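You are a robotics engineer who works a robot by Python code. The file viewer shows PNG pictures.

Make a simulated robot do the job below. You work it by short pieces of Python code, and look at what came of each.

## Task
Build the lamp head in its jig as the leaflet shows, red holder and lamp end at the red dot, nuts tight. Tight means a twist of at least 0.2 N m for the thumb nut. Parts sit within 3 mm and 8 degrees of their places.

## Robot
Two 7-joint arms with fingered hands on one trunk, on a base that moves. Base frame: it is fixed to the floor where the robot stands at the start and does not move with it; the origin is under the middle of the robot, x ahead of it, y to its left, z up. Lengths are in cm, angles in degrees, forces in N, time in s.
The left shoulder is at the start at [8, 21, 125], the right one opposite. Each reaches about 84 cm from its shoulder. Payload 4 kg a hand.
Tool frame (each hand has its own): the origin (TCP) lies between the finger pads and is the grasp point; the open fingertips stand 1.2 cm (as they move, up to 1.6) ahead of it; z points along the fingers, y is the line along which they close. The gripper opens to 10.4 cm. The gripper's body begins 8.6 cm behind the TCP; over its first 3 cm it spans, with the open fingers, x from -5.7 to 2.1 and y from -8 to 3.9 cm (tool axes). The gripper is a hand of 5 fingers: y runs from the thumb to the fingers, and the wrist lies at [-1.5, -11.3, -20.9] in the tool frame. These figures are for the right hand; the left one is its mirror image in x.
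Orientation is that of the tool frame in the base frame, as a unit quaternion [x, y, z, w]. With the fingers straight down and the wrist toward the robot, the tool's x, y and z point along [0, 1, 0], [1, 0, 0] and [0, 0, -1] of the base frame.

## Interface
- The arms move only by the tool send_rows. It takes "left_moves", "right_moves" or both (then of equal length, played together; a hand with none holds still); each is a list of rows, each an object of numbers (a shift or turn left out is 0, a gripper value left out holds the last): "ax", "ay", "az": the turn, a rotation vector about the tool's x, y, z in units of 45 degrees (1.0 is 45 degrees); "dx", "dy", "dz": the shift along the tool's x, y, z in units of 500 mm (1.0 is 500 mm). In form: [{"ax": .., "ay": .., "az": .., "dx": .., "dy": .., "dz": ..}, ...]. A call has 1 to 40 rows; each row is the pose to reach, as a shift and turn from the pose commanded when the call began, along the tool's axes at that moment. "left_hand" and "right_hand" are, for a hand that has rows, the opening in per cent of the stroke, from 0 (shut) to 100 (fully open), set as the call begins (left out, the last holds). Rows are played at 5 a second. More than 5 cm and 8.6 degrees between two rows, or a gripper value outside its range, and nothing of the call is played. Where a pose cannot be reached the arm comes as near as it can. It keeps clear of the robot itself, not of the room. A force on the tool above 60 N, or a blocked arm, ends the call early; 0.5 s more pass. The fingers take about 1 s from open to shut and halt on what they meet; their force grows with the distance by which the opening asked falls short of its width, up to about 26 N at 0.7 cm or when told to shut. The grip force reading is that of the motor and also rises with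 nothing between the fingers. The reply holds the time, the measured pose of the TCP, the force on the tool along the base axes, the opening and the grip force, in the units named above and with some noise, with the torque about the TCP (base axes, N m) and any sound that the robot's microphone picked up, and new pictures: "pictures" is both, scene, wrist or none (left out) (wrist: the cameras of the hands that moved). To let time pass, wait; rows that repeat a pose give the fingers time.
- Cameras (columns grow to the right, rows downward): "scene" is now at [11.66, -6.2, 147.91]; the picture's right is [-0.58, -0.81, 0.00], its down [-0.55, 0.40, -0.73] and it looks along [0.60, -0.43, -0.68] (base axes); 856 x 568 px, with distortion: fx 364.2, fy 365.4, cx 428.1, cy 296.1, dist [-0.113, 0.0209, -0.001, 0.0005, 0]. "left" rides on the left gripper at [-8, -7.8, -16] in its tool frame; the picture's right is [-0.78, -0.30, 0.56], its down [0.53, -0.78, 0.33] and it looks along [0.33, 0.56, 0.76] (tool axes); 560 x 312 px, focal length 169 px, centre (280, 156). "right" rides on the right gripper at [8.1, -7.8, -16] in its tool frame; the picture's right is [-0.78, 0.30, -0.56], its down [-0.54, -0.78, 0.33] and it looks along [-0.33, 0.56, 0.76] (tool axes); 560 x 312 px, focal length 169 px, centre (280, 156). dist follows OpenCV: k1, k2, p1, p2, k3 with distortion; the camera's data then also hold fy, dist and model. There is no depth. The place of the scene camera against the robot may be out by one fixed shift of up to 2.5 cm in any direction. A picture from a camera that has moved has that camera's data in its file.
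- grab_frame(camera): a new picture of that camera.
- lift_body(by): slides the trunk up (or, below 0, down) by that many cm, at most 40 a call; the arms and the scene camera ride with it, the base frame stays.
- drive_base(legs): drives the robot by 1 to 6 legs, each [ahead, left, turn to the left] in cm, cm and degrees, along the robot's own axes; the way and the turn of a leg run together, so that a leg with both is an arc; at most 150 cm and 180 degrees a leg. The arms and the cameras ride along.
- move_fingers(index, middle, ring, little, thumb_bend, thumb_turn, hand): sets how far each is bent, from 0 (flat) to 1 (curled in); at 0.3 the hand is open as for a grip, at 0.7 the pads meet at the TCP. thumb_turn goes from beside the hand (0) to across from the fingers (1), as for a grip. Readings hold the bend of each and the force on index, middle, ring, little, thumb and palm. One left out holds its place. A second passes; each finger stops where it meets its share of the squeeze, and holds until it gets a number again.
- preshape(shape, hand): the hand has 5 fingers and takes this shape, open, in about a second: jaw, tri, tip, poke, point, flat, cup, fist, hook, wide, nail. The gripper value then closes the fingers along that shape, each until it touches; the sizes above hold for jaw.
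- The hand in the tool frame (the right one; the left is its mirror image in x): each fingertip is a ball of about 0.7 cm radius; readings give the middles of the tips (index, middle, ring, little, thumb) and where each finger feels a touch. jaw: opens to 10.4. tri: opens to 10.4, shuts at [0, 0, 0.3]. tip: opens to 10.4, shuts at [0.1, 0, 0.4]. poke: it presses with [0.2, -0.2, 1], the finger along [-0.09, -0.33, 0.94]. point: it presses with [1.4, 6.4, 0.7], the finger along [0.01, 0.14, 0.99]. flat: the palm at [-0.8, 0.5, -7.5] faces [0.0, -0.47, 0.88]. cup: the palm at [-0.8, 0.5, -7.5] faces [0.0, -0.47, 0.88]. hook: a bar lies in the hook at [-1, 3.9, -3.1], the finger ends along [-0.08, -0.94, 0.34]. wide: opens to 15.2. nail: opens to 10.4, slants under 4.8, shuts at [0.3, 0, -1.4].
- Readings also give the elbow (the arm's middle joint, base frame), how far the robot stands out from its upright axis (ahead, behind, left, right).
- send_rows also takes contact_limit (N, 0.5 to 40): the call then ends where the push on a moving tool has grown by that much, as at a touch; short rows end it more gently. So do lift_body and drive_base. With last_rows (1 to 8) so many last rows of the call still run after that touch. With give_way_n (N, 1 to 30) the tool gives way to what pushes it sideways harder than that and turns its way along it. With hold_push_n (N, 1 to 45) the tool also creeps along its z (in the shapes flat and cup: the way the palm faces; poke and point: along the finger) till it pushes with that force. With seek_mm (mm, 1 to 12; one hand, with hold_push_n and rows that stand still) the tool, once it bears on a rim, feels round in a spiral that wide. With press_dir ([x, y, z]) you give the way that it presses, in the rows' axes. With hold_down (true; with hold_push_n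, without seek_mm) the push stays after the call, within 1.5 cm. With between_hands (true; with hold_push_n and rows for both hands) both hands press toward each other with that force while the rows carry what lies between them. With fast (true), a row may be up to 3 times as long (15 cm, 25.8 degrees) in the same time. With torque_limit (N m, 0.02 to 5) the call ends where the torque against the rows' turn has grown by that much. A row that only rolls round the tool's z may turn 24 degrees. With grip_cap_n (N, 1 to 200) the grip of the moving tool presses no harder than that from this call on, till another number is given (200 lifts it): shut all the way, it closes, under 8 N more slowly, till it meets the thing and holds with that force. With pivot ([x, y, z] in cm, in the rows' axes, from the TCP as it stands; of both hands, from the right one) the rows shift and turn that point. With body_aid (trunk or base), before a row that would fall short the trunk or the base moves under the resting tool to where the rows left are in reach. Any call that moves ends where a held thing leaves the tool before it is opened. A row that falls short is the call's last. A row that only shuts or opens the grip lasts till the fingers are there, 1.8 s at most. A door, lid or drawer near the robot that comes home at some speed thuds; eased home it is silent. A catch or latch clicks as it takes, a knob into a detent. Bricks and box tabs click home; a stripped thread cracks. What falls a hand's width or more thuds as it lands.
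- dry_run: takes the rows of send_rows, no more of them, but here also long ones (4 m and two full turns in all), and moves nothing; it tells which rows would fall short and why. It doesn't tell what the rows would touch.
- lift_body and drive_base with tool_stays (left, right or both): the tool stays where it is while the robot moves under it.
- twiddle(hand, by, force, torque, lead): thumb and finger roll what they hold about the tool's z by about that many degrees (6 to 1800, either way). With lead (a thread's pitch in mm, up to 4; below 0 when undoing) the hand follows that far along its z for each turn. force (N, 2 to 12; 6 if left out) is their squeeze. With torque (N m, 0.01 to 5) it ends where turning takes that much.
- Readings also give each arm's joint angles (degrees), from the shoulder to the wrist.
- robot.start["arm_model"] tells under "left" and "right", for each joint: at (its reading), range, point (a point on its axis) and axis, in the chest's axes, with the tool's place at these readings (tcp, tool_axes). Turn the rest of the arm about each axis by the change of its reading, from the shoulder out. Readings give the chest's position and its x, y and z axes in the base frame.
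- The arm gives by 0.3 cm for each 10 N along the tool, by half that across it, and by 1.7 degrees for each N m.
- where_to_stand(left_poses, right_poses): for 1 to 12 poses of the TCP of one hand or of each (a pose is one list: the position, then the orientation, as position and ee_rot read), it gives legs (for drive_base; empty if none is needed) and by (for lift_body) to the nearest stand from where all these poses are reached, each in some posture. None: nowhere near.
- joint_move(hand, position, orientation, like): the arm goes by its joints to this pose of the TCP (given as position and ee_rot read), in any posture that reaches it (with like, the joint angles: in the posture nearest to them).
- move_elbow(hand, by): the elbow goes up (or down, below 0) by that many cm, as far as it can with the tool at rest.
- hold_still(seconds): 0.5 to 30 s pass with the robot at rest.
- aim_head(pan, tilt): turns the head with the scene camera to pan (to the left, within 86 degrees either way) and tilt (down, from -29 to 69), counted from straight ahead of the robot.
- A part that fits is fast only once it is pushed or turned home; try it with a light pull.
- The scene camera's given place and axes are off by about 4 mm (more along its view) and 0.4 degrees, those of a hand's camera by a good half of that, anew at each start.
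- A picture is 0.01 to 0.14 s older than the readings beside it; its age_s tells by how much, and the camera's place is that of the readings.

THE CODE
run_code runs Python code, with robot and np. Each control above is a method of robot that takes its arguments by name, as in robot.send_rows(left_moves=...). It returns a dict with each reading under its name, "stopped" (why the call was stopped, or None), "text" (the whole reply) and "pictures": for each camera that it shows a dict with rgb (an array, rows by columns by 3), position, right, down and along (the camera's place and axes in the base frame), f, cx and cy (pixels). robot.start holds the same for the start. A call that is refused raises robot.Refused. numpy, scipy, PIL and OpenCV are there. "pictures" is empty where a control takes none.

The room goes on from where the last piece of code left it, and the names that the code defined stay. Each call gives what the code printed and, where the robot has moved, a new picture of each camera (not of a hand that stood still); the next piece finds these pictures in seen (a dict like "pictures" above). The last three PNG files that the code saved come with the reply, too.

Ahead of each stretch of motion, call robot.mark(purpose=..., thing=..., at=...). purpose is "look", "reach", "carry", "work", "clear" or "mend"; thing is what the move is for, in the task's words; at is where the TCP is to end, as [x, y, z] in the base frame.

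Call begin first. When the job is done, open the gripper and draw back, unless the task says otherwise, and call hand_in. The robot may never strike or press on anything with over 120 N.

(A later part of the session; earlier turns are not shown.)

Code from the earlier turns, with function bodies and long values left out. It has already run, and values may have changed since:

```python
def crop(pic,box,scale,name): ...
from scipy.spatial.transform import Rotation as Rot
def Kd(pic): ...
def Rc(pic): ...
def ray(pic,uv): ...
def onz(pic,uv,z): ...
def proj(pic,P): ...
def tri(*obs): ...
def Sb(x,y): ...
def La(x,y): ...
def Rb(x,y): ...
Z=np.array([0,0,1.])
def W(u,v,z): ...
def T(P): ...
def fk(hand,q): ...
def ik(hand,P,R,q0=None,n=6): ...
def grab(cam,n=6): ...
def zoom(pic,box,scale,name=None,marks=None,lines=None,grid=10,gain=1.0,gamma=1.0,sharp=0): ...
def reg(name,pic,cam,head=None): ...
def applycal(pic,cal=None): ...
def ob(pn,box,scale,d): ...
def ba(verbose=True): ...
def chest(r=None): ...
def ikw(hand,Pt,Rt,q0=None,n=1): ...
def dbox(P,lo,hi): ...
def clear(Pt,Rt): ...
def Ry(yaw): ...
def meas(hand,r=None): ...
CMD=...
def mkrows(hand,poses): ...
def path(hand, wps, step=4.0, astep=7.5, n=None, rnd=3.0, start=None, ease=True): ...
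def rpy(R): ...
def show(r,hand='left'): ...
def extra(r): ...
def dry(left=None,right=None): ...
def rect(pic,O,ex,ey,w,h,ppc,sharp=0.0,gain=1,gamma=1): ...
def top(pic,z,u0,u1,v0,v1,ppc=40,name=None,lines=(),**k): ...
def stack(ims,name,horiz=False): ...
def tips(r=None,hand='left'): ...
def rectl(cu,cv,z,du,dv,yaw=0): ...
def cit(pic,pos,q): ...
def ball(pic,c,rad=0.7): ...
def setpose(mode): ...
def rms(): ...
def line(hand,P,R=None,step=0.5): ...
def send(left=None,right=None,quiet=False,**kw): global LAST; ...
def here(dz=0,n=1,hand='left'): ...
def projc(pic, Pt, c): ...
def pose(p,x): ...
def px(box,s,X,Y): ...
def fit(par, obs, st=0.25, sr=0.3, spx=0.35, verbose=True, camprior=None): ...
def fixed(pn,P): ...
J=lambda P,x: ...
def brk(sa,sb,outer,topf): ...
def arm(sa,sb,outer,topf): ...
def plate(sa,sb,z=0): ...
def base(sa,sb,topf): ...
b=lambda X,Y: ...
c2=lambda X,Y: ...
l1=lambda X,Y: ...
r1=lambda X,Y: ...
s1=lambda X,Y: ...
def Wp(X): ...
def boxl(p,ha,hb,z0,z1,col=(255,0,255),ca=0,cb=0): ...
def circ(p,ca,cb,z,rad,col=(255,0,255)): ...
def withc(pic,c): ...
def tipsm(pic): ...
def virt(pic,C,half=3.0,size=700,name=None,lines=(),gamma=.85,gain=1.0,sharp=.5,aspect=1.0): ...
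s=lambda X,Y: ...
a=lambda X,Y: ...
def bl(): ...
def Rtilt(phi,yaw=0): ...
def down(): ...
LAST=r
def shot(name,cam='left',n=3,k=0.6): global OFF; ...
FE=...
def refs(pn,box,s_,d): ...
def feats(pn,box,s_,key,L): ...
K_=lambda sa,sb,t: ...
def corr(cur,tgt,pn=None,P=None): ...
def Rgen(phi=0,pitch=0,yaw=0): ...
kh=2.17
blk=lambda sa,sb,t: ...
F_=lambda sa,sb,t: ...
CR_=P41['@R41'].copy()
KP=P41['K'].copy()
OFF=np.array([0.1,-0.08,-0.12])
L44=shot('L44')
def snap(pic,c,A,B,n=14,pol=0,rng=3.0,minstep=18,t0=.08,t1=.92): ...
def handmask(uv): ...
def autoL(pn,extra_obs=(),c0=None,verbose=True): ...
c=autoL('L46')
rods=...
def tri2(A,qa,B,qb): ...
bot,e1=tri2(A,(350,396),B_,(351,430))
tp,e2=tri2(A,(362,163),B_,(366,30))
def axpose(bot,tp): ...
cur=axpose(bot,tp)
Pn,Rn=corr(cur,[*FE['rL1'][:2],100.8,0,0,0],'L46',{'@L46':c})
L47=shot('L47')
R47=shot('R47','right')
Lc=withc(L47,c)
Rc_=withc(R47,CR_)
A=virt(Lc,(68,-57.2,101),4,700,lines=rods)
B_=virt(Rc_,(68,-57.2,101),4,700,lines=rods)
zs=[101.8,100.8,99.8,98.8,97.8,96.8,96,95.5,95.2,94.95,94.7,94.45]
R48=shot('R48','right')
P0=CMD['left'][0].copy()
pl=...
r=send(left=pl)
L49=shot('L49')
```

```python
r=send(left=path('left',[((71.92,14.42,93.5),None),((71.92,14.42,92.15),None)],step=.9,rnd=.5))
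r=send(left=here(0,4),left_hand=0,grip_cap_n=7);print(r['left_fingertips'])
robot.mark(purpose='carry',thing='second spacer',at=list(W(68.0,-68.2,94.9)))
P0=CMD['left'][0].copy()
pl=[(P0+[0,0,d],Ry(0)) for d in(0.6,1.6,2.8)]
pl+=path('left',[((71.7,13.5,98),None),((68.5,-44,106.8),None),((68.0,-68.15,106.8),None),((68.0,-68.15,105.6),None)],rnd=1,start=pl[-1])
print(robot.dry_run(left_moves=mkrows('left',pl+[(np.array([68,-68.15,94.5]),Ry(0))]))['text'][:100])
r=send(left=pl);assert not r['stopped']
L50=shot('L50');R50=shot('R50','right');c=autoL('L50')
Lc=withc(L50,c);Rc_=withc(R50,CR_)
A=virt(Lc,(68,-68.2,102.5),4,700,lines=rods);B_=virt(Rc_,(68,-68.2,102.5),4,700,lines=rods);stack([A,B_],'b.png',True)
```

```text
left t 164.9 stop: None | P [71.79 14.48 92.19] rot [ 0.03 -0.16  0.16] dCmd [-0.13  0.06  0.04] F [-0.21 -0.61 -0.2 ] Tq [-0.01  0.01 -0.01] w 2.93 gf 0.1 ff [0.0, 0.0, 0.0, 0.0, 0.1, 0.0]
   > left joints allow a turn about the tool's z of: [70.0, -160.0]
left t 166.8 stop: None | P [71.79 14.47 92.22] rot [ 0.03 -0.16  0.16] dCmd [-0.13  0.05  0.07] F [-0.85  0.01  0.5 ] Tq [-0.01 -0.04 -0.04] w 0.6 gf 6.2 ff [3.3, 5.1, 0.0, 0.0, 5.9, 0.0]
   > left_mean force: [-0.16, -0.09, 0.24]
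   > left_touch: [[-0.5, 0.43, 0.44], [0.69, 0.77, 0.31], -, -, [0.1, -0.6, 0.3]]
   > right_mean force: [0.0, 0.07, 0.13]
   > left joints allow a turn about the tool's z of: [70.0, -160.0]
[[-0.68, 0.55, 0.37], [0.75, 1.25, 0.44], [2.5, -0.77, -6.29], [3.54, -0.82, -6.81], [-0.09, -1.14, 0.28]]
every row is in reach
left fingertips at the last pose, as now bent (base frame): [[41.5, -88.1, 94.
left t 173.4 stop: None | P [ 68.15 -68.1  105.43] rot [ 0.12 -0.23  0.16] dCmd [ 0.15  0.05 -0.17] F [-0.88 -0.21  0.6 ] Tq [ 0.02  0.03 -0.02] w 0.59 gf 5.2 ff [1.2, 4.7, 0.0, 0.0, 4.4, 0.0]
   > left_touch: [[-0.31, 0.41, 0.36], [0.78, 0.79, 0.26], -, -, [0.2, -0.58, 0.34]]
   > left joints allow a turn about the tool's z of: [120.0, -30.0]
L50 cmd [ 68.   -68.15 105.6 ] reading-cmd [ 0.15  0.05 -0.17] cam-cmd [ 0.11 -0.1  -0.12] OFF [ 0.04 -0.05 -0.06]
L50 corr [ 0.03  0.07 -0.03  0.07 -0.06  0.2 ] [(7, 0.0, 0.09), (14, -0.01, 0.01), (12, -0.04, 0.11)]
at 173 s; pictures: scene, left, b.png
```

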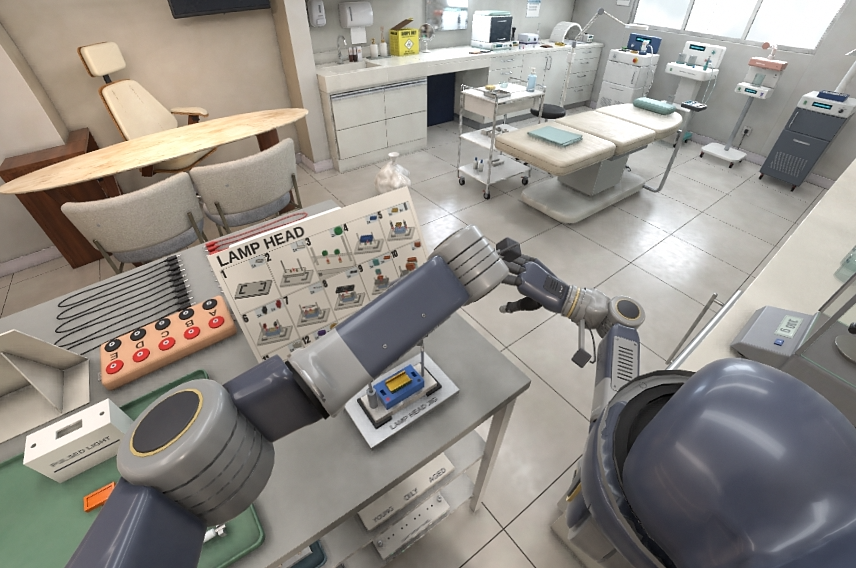

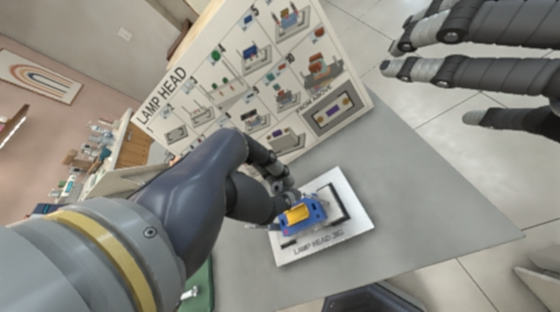

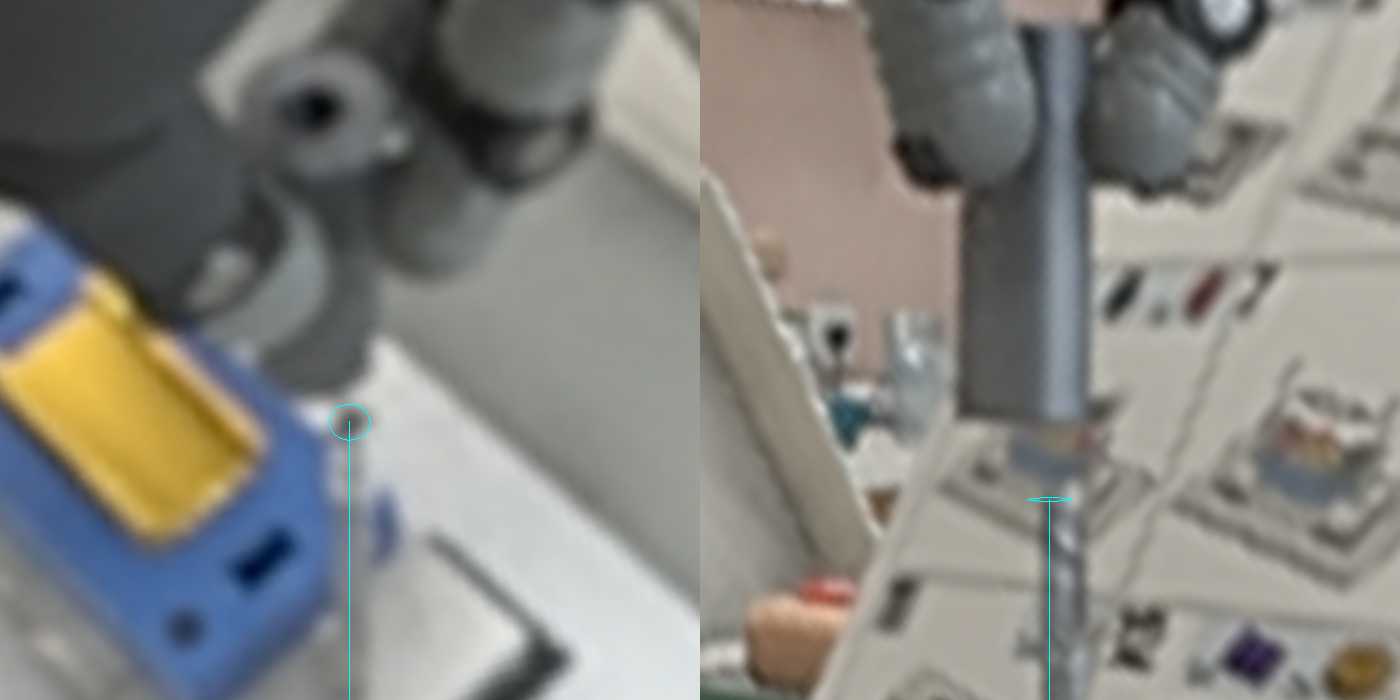

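```python
def shiftto(pic,uv,tgt,lateral=False):
    pic=dict(pic);o,v=ray(pic,uv);tgt=W(*tgt);d=tgt-(o+v*((tgt-o)@v))
    if lateral: ex=np.cross(v,Z);ex/=np.linalg.norm(ex);d=ex*(d@ex)
    pic['position']=pic['position']+d;return pic
Rc_=shiftto(Rc_,B_.back(363,498),FE['rR1'],True)
bot,e1=tri2(A,(313,338),B_,(323,420));tp,e2=tri2(A,(318,105),B_,(330,28));print(bot,e1,tp,e2,np.linalg.norm(tp-bot),FE['rR1'])
cur=axpose(bot,tp);print(cur)
Pn,Rn=corr(cur,[*FE['rR1'][:2],100.8,0,0,0],'L50',{'@L50':c});print(Pn,rpy(Rn))
r=send(left=[(Pn+[0,0,d],Rn) for d in (0.75,0.6,0.4,0.2,0,-0.25,-0.5,-0.9,-1.4)],contact_limit=2.0)
R51=shot('R51','right')
B_=virt(withc(R51,CR_),(68,-68.2,101),4,700,'b.png',lines=rods)
```

```text
[ 68.13 -67.41 101.67] [0.01, 0.01] [ 68.17 -67.52 106.25] [0.03, 0.03] 4.58305925268322 [ 67.99 -68.21 100.79]
[ 68.13 -67.41 101.67   1.33   0.53  -0.  ]
[ 67.83 -68.86 104.74] [-1.33 -0.53  0.  ]
left t 175.4 stop: stopped in row 7 (left hand): the force on the tool changed by as much as was asked; the commanded pose now lies on the row's line, as far along as the tool got | P [ 67.87 -69.04 104.66] rot [-1.22 -0.54  0.32] dCmd [ 0.04 -0.19 -0.  ] F [-0.19 -0.07  0.6 ] Tq [ 0.02 -0.    0.  ] w 0.57 gf 5.6 ff [1.1, 5.3, 0.0, 0.1, 5.6, 0.1]
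   > left_touch: [[-0.29, 0.35, 0.44], [0.75, 0.81, 0.33], -, -, [0.13, -0.56, 0.36]]
   > left joints allow a turn about the tool's z of: [120.0, -30.0]
   > stopped in row 7 (left hand): the force on the tool changed by as much as was asked; the commanded pose now lies on the row's line, as far along as the tool got
at 175 s; pictures: scene, left, b.png
```

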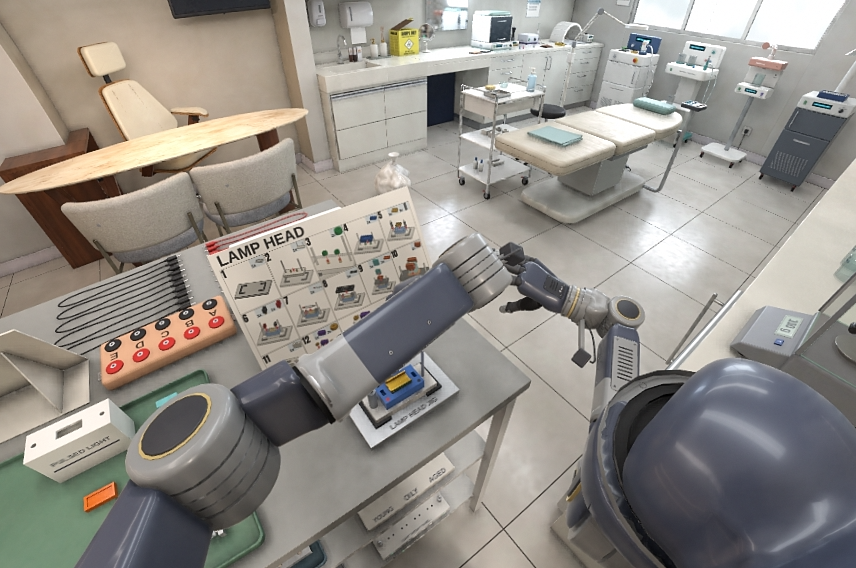

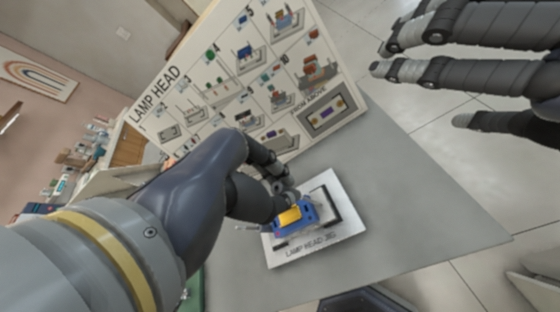

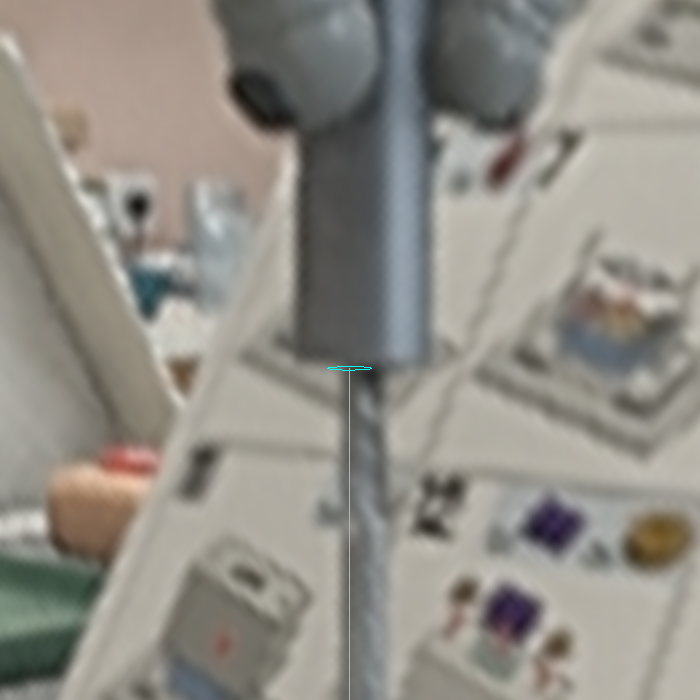

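```python
L51=shot('L51');c=autoL('L51',c0=c)
Lc=withc(L51,c);Rc_=withc(R51,CR_)
sp=[*FE['rR1'][:2],100.88,0,0,0];Ls=[circ(sp,0,0,z,.775) for z in(0,4.57)]+[circ(sp,0,0,4.57,.31)]
A=virt(Lc,(68,-68.2,102.5),4,1000,'a.png',lines=rods+Ls,gamma=.75)
```

```text
L51 cmd [ 67.83 -68.86 104.66] reading-cmd [ 0.04 -0.19 -0.  ] cam-cmd [-0.   -0.34  0.03] OFF [ 0.03 -0.18 -0.02]
L51 corr [ 0.    0.07  0.08  0.12 -0.04  0.17] [(6, 0.01, 0.05), (14, -0.01, 0.01), (11, 0.0, 0.1), (2, 0.06, 0.06)]
at 175 s; pictures: a.png
```

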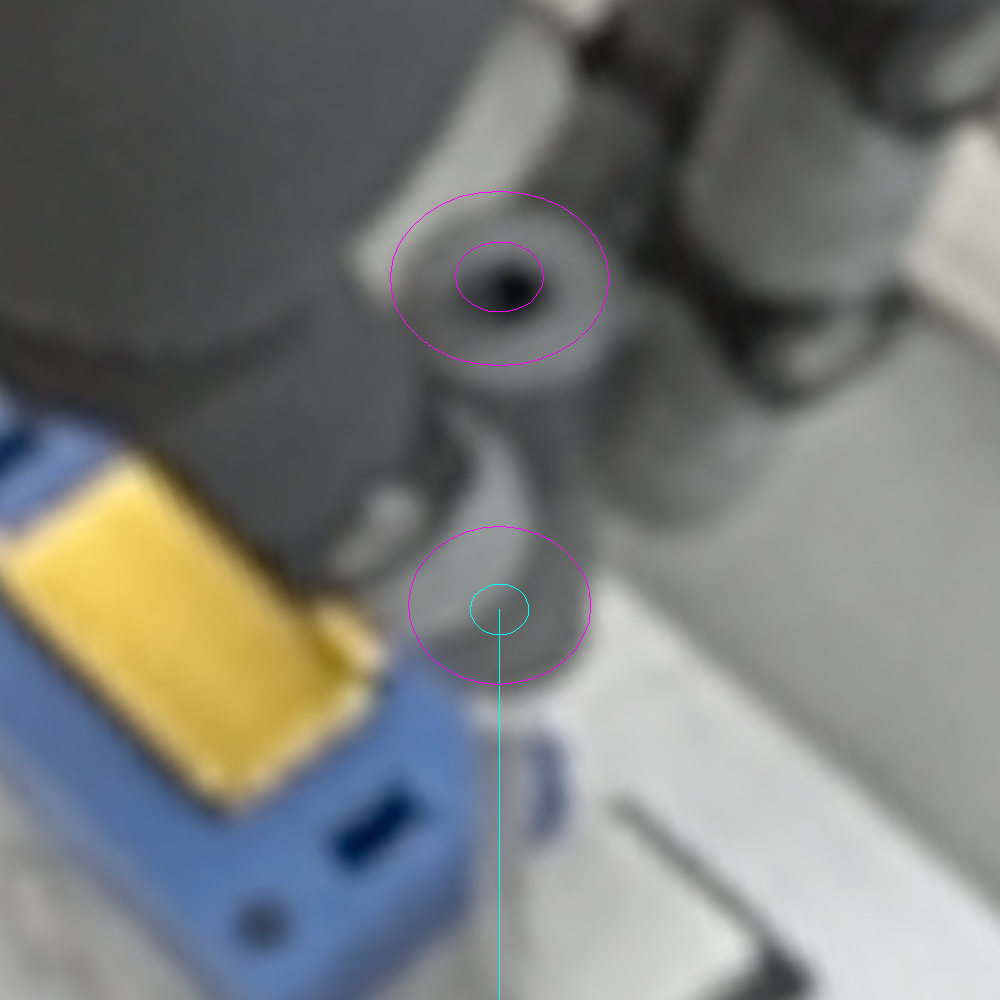

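```python
Pn=CMD['left'][0]+[0.08,0.12,0]
zs=[0.12,0.05,-0.15,-0.4,-0.8,-1.5,-2.5,-3.5,-4.5,-5.5,-6.5,-7.5,-8.4,-9.0,-9.4,-9.7,-10,-10.25]
r=send(left=[(Pn+[0,0,z],Rn) for z in zs],contact_limit=2.4)
R52=shot('R52','right')
virt(withc(R52,CR_),(68,-65,96),7,900,'a.png',lines=rods)
```

```text
left t 176.8 stop: stopped in row 4 (left hand): the force on the tool changed by as much as was asked; the commanded pose now lies on the row's line, as far along as the tool got | P [ 67.98 -68.88 104.71] rot [-1.22 -0.54  0.32] dCmd [ 0.11 -0.07 -0.  ] F [-0.8   0.46  1.  ] Tq [ 0.04 -0.03 -0.01] w 0.7 gf 5.6 ff [1.1, 5.3, 0.0, 0.0, 5.5, 0.0]
   > left_touch: [[-0.31, 0.43, 0.39], [0.64, 0.79, 0.31], -, -, [0.22, -0.56, 0.28]]
   > left joints allow a turn about the tool's z of: [120.0, -30.0]
   > stopped in row 4 (left hand): the force on the tool changed by as much as was asked; the commanded pose now lies on the row's line, as far along as the tool got
at 177 s; pictures: scene, a.png
```

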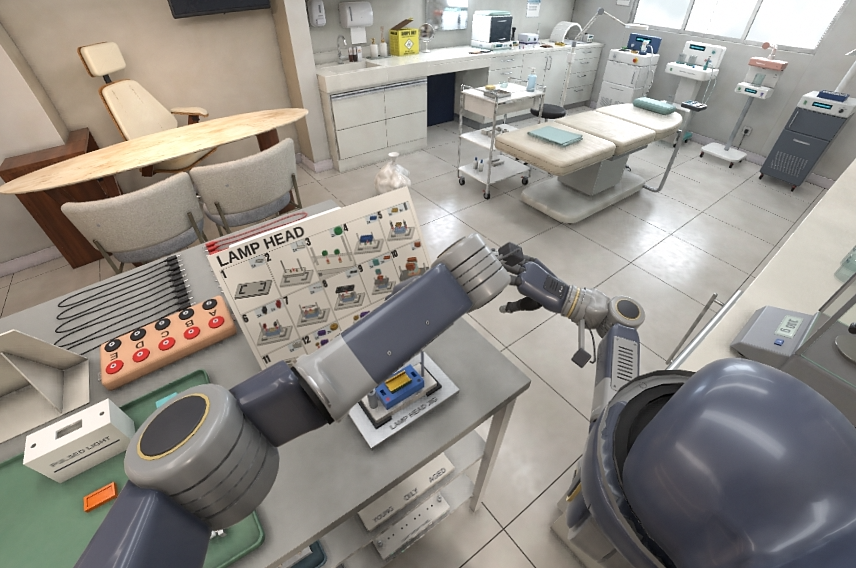

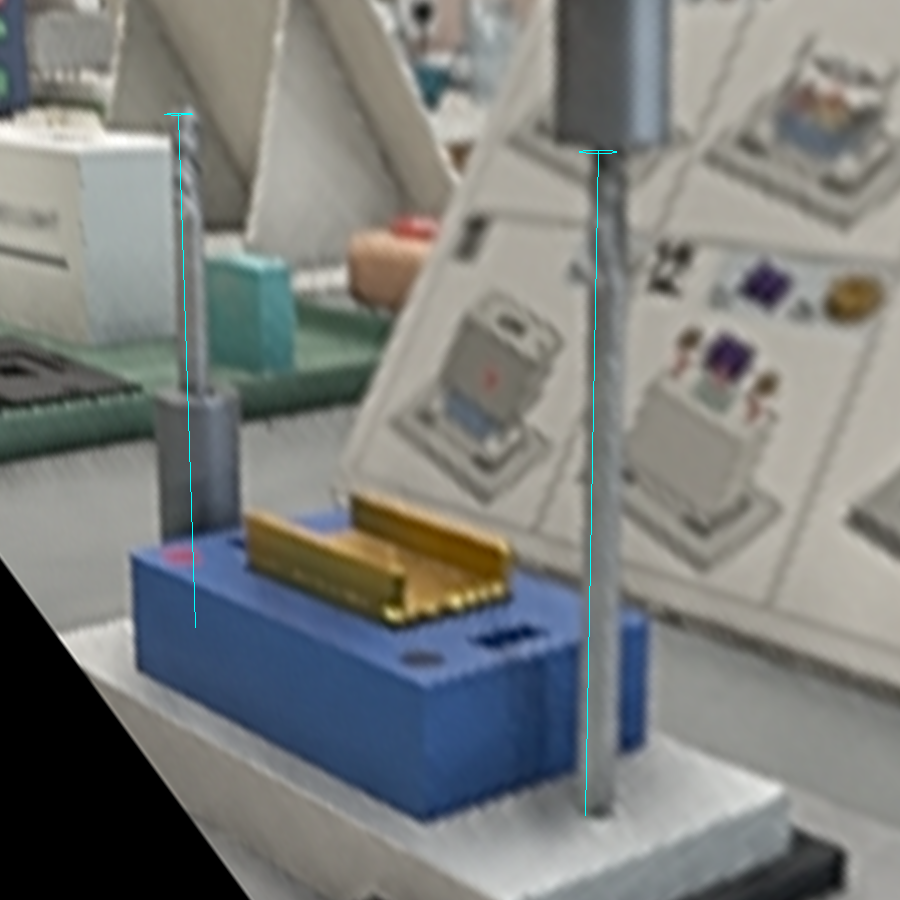

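```python
L52=shot('L52');c=autoL('L52',c0=c)
zoom(L52,(225,160,375,272),8,'a.png',gamma=.75);zoom(R52,(0,30,215,215),6,'b.png',gamma=.8)
zoom(L50,(225,160,375,272),8,'c.png',gamma=.75)
```

```text
L52 cmd [ 67.86 -68.8  104.71] reading-cmd [ 0.11 -0.07 -0.  ] cam-cmd [ 0.05 -0.13 -0.09] OFF [ 0.06 -0.13 -0.03]
L52 corr [ 0.02  0.09  0.03  0.11 -0.05  0.2 ] [(6, -0.0, 0.05), (14, 0.0, 0.0), (12, -0.0, 0.1), (2, 0.04, 0.05)]
at 177 s; pictures: a.png, b.png, c.png
```

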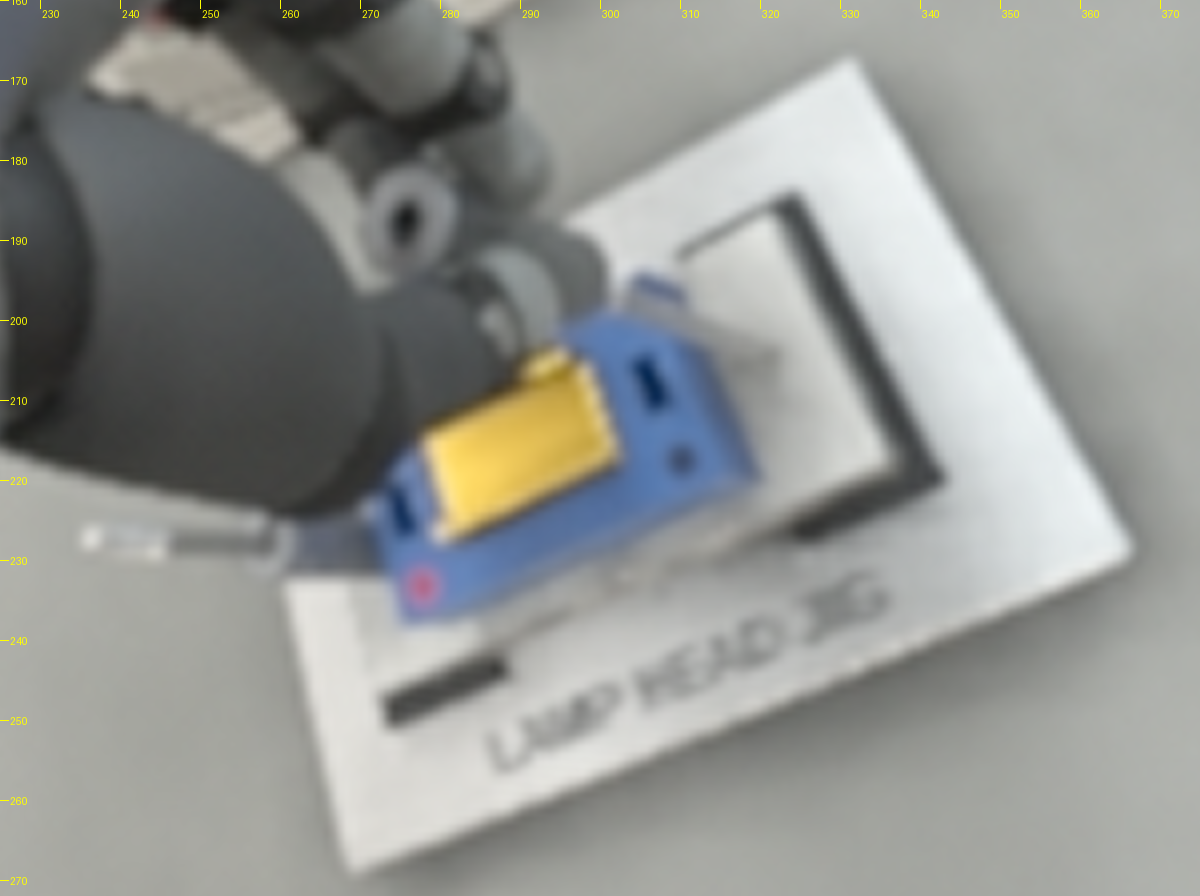

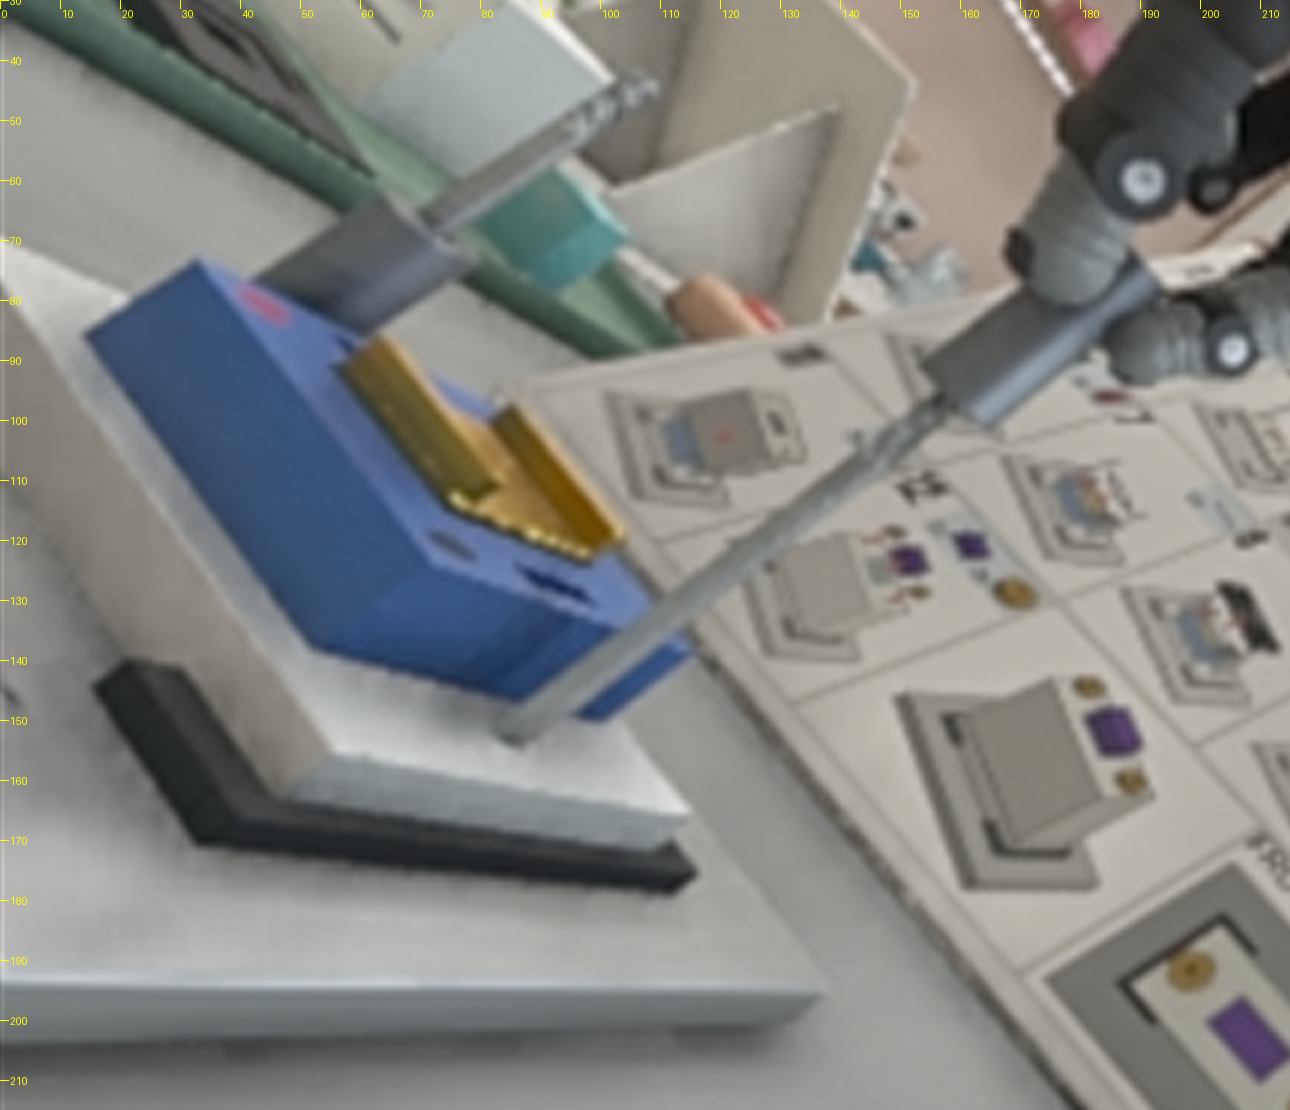

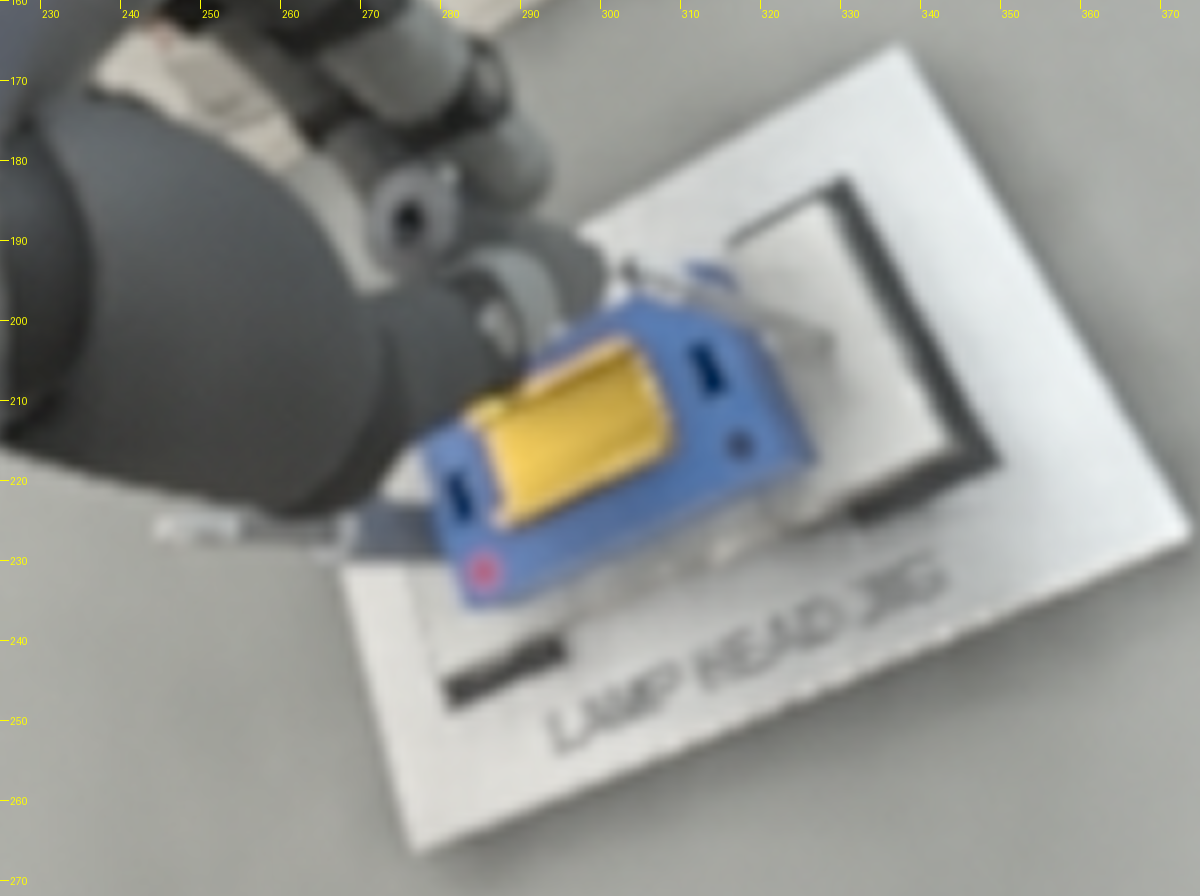

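```python
oR=refs('R52',(0,30),6,{'pBR':(829,991),'kFR0':(199,843),'kBR':(699,873),'kBR0':(677,894),'kArm0':(92,686),'bFR':(337,751),'bBR':(692,813),'rR0':(509,736),'rL1':(650,86)})
oR+=feats('R52',(0,30),6,'K',[(blk(-1,1,0),(84,337)),(blk(-1,1,1),(198,258)),(blk(-1,-1,0),(313,647)),(blk(1,-1,0),(601,721)),(blk(1,-1,1),(693,653)),([-1.7,-3.4,kh],(451,546)),([0,-3.4,kh],(555,586)),([-1.7,3.4,kh],(264,306))])
PR=fit({'K':(KP,[.02,.02,.02,.05,.05,.1])},oR);cr=PR['@R52']
Lc=withc(L52,c);Rc_=withc(R52,cr)
A=virt(Lc,(68,-68.2,101.3),1.6,700,lines=rods+Ls,gamma=.75);B_=virt(Rc_,(68,-68.2,101.3),1.6,700,lines=rods+Ls,gamma=.9);stack([A,B_],'a.png',True)
c50=autoL('L50')
stack([virt(withc(L50,c50),(68,-68.2,101.3),1.6,700,lines=rods,gamma=.9),virt(withc(R50,cr),(68,-68.2,101.3),1.6,700,lines=rods,gamma=.9)],'b.png',True)
```

```text
K [ 68.04 -62.74  91.04  -0.04  -0.05   0.  ] +- [0.02 0.02 0.02 0.05 0.05 0.09]
@R52 [-0.1   0.04 -0.08 -0.2  -0.39 -0.07] +- [0.07 0.06 0.1  0.15 0.16 0.13]
res [('R52', 1.2), ('R52', 0.3), ('R52', 0.3), ('R52', 0.3), ('R52', 0.1), ('R52', 0.5), ('R52', 0.3), ('R52', 0.6), ('R52', 0.1), ('R52', 0.4), ('R52', 0.3), ('R52', 0.1), ('R52', 0.3), ('R52', 0.2), ('R52', 0.1), ('R52', 0.1), ('R52', 0.2)]
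L50 corr [ 0.03  0.07 -0.03  0.07 -0.06  0.2 ] [(7, 0.0, 0.09), (14, -0.01, 0.01), (12, -0.04, 0.11)]
at 177 s; pictures: a.png, b.png
```

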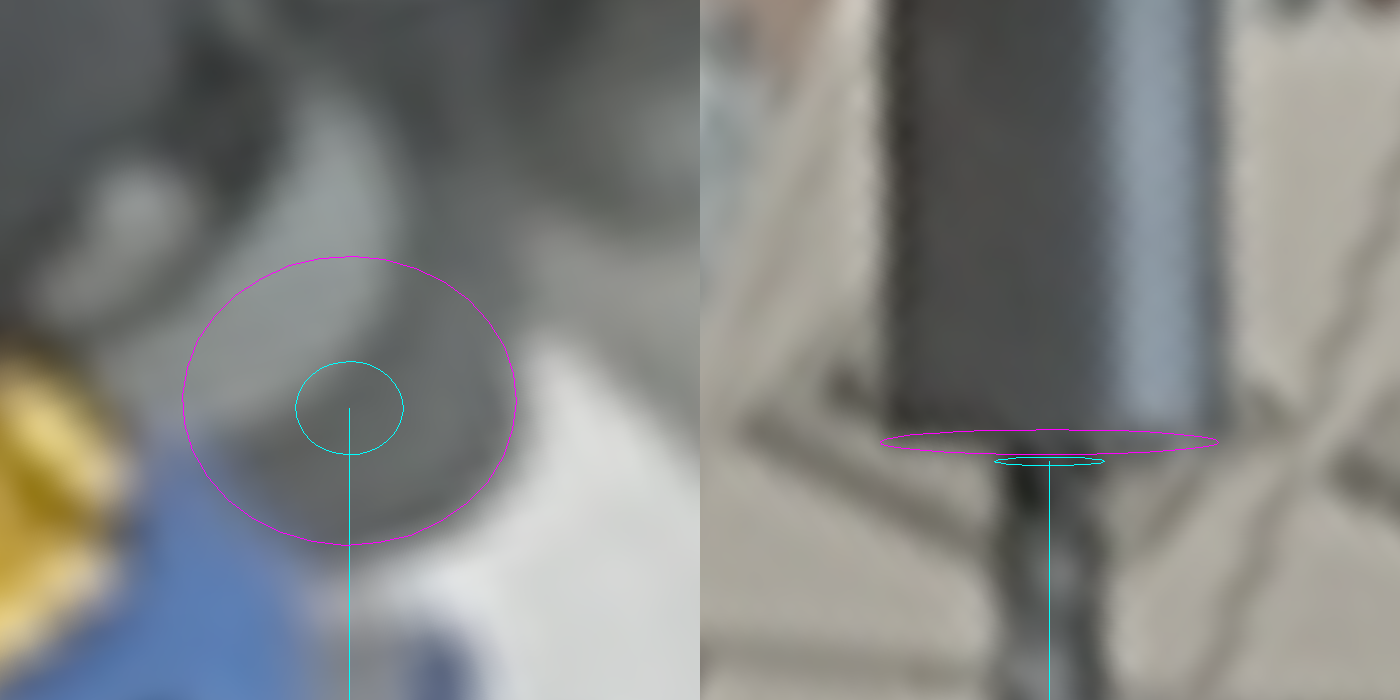

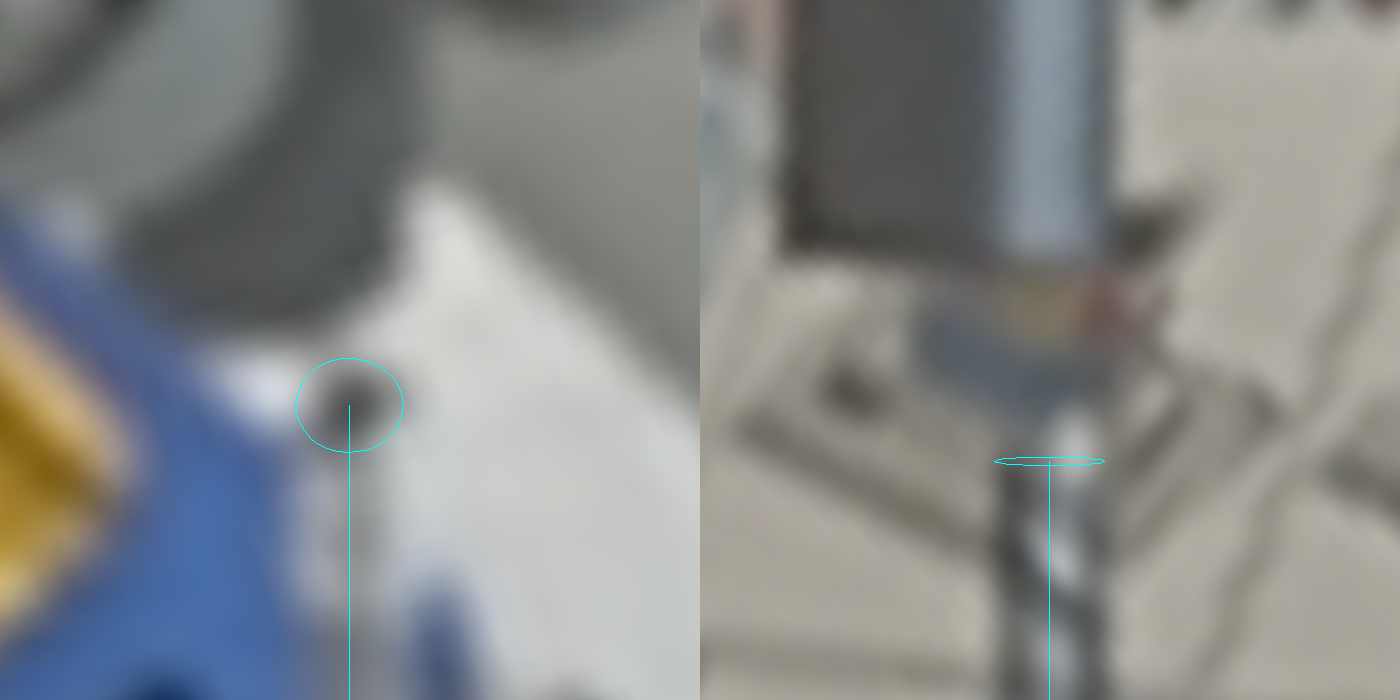

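```python
import re
def send(left=None,right=None,quiet=False,**kw):
    global LAST
    a={};off={h:meas(h)[0]-CMD[h][0] for h in CMD}
    if left: a['left_moves']=mkrows('left',left)
    if right: a['right_moves']=mkrows('right',right)
    r=robot.send_rows(**a,**kw);LAST=r
    for h,ps in (('left',left),('right',right)):
        if not ps: continue
        Pm,Rm=meas(h,r);of=OFF if h=='left' else 0
        if r['stopped'] and 'measured one' in r['stopped']: CMD[h]=(Pm,Rm)
        elif r['stopped'] and 'last_rows' not in kw:
            m=re.search(r'row (\d+)',r['stopped']);k=int(m.group(1)) if m else len(ps)
            seq=[CMD[h]]+list(ps);A,Ra=seq[max(k-1,0)];B,Rb_=seq[min(k,len(ps))];d=np.array(B)-A
            t=min(1,(Pm-of-A)@d/(d@d)) if d@d>1e-6 else 1
            CMD[h]=(A+t*d,(Ra@Rot.from_rotvec(Rot.from_matrix(Ra.T@Rb_).as_rotvec()*max(t,0)).as_matrix()) if 'torque_limit' not in kw else Rm)
        else: CMD[h]=(np.array(ps[-1][0],float),ps[-1][1])
        if 'hold_push_n' in kw or 'last_rows' in kw:
            P=CMD[h][0].copy();P[2]=Pm[2]-(OFF[2] if h=='left' else 0);CMD[h]=(P,CMD[h][1])
        if 'seek_mm' in kw: CMD[h]=(Pm-of,CMD[h][1])
        if 'give_way_n' in kw: CMD[h]=(Pm-of,Rm)
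        if not quiet: show(r,h)
    if not quiet: extra(r)
    return r
CR_=cr
Pn=CMD['left'][0]+[0.035,0.085,0]
zs=[0.03,-0.12,-0.35,-0.8,-1.5,-2.5,-3.5,-4.5,-5.5,-6.5,-7.5,-8.4,-9.0,-9.4,-9.7,-10,-10.25]
r=send(left=[(Pn+[0,0,z],Rn) for z in zs],contact_limit=3.5)
R53=shot('R53','right')
virt(withc(R53,CR_),(68,-65,96),7,900,'a.png',lines=rods)
```

```text
left t 182.4 stop: stopped in row 17 (left hand): the force on the tool changed by as much as was asked; the commanded pose now lies on the row's line, as far along as the tool got | P [ 68.07 -68.95  94.82] rot [-1.22 -0.54  0.07] dCmd [ 0.17 -0.23 -0.03] F [-1.74 -0.2  -0.6 ] Tq [ 0.   -0.03  0.06] w 0.51 gf 7.1 ff [1.0, 5.3, 0.1, 0.0, 7.1, 0.1]
   > left_touch: [[-0.34, 0.38, 0.36], [0.64, 0.76, 0.4], -, -, [0.11, -0.61, 0.31]]
   > left joints allow a turn about the tool's z of: [110.0, -20.0]
   > stopped in row 17 (left hand): the force on the tool changed by as much as was asked; the commanded pose now lies on the row's line, as far along as the tool got
at 182 s; pictures: scene, left, a.png
```

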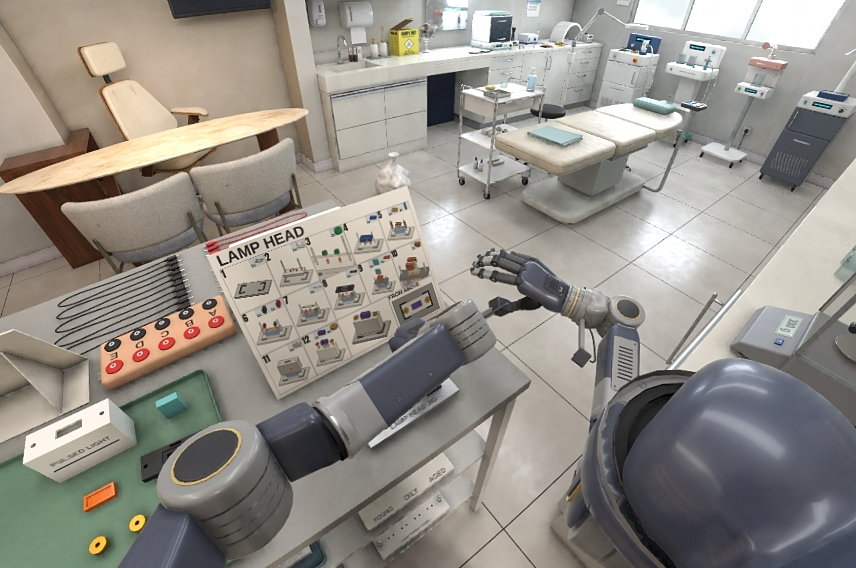

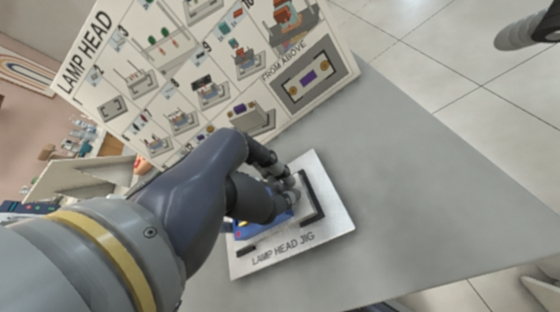

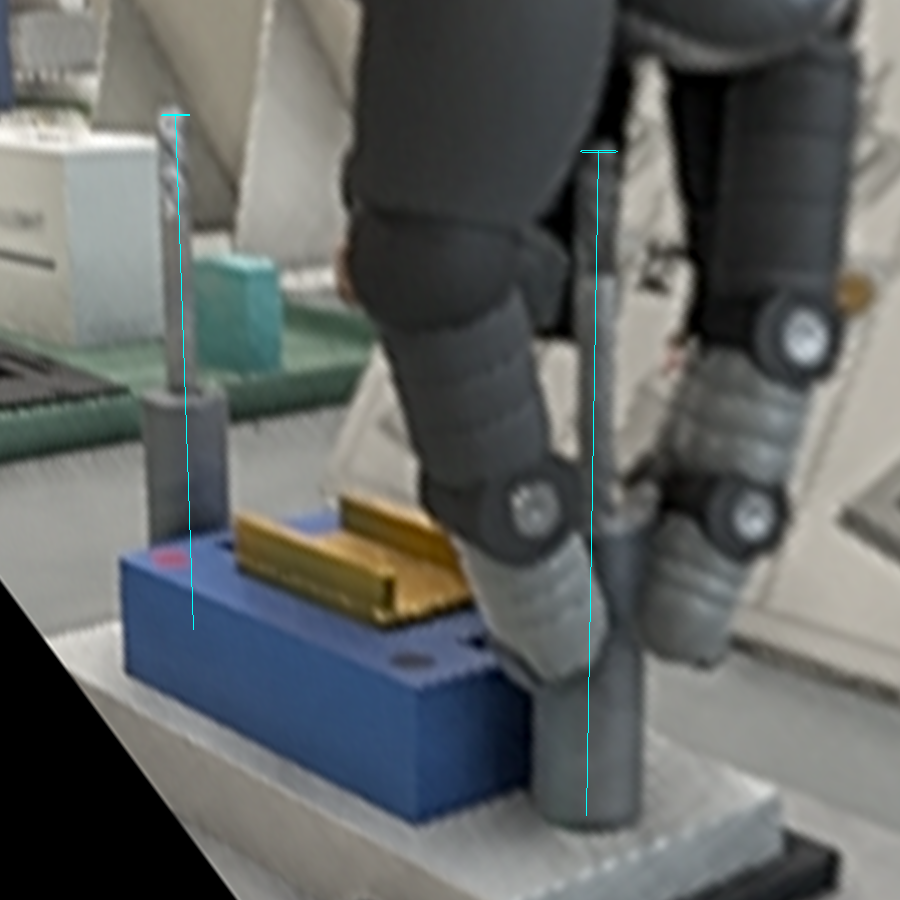

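```python
robot.mark(purpose='clear',thing='second spacer',at=list(W(68,-68.7,104)))
r=send(left=here(0,3),left_hand=32)
robot.mark(purpose='reach',thing='black holder',at=list(W(63.87,9.6,90.7)))
P0=CMD['left'][0].copy()
pl=path('left',[((P0[0],P0[1]+.2,104.3),Ry(0)),((67,-44,104.3),None),((64.1,6,98),None),((64.0,9.6,95.5),None)],rnd=1.5)
print(robot.dry_run(left_moves=mkrows('left',pl+[(np.array([64,9.6,90.5]),Ry(0))]))['text'][:100])
r=send(left=pl);assert not r['stopped']
r=robot.preshape(shape='tip',hand='left');LAST=r
r=send(left=path('left',[((64.0,9.6,92.9),None)],step=.6),left_hand=34);print(r['left_fingertips'])
L54=shot('L54');R54=shot('R54','right');print(tipsm(L54)[[0,4]])
top(L54,91.2,60.5,67.5,6,17,100,'a.png',gamma=.8)
stack([virt(L54,(63.87,9.6,90.4),2.5,700,gamma=.6),virt(L49,(63.87,14.6,90.4),2.5,700,gamma=.7)],'b.png',True)
```

```text
left t 184.2 stop: None | P [ 68.06 -68.91  94.79] rot [-1.29 -0.63  0.32] dCmd [ 0.17 -0.19 -0.06] F [-0.83  0.23  0.3 ] Tq [ 0.    0.   -0.02] w 3.23 gf 0.0 ff [0.0, 0.0, 0.0, 0.1, 0.0, 0.0]
   > left_mean force: [-0.19, -0.23, 0.21]
   > right_mean force: [0.06, -0.08, 0.07]
   > left joints allow a turn about the tool's z of: [110.0, -20.0]
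every row is in reach
left fingertips at the last pose, as now bent (base frame): [[65.4, -14.1, 90.
left t 190.2 stop: None | P [63.95  9.7  95.44] rot [ 0.22 -0.29  0.32] dCmd [-0.05  0.1  -0.06] F [-0.07  0.5  -0.2 ] Tq [-0.02  0.    0.01] w 3.23 gf 0.0 ff [0.1, 0.1, 0.0, 0.1, 0.0, 0.0]
   > left joints allow a turn about the tool's z of: [150.0, -170.0]
left t 193.0 stop: None | P [63.99  9.73 92.82] rot [ 0.06 -0.32  0.16] dCmd [-0.01  0.13 -0.08] F [0.4  0.67 0.2 ] Tq [ 0.    0.   -0.01] w 3.54 gf 0.2 ff [0.0, 0.0, 0.0, 0.1, 0.0, 0.0]
   > left joints allow a turn about the tool's z of: [150.0, -110.0]
[[-0.01, 2.19, 0.35], [0.93, -0.45, -4.77], [2.49, -0.6, -5.62], [3.62, -0.79, -6.21], [0.03, -2.5, 0.31]]
L54 cmd [64.   9.6 92.9] reading-cmd [-0.01  0.13 -0.08] cam-cmd [-0.04 -0.03 -0.04] OFF [ 0.01 -0.02 -0.05]
[[66.2   9.58 92.51]
 [61.51  9.6  92.53]]
at 193 s; pictures: scene, left, a.png, b.png
```

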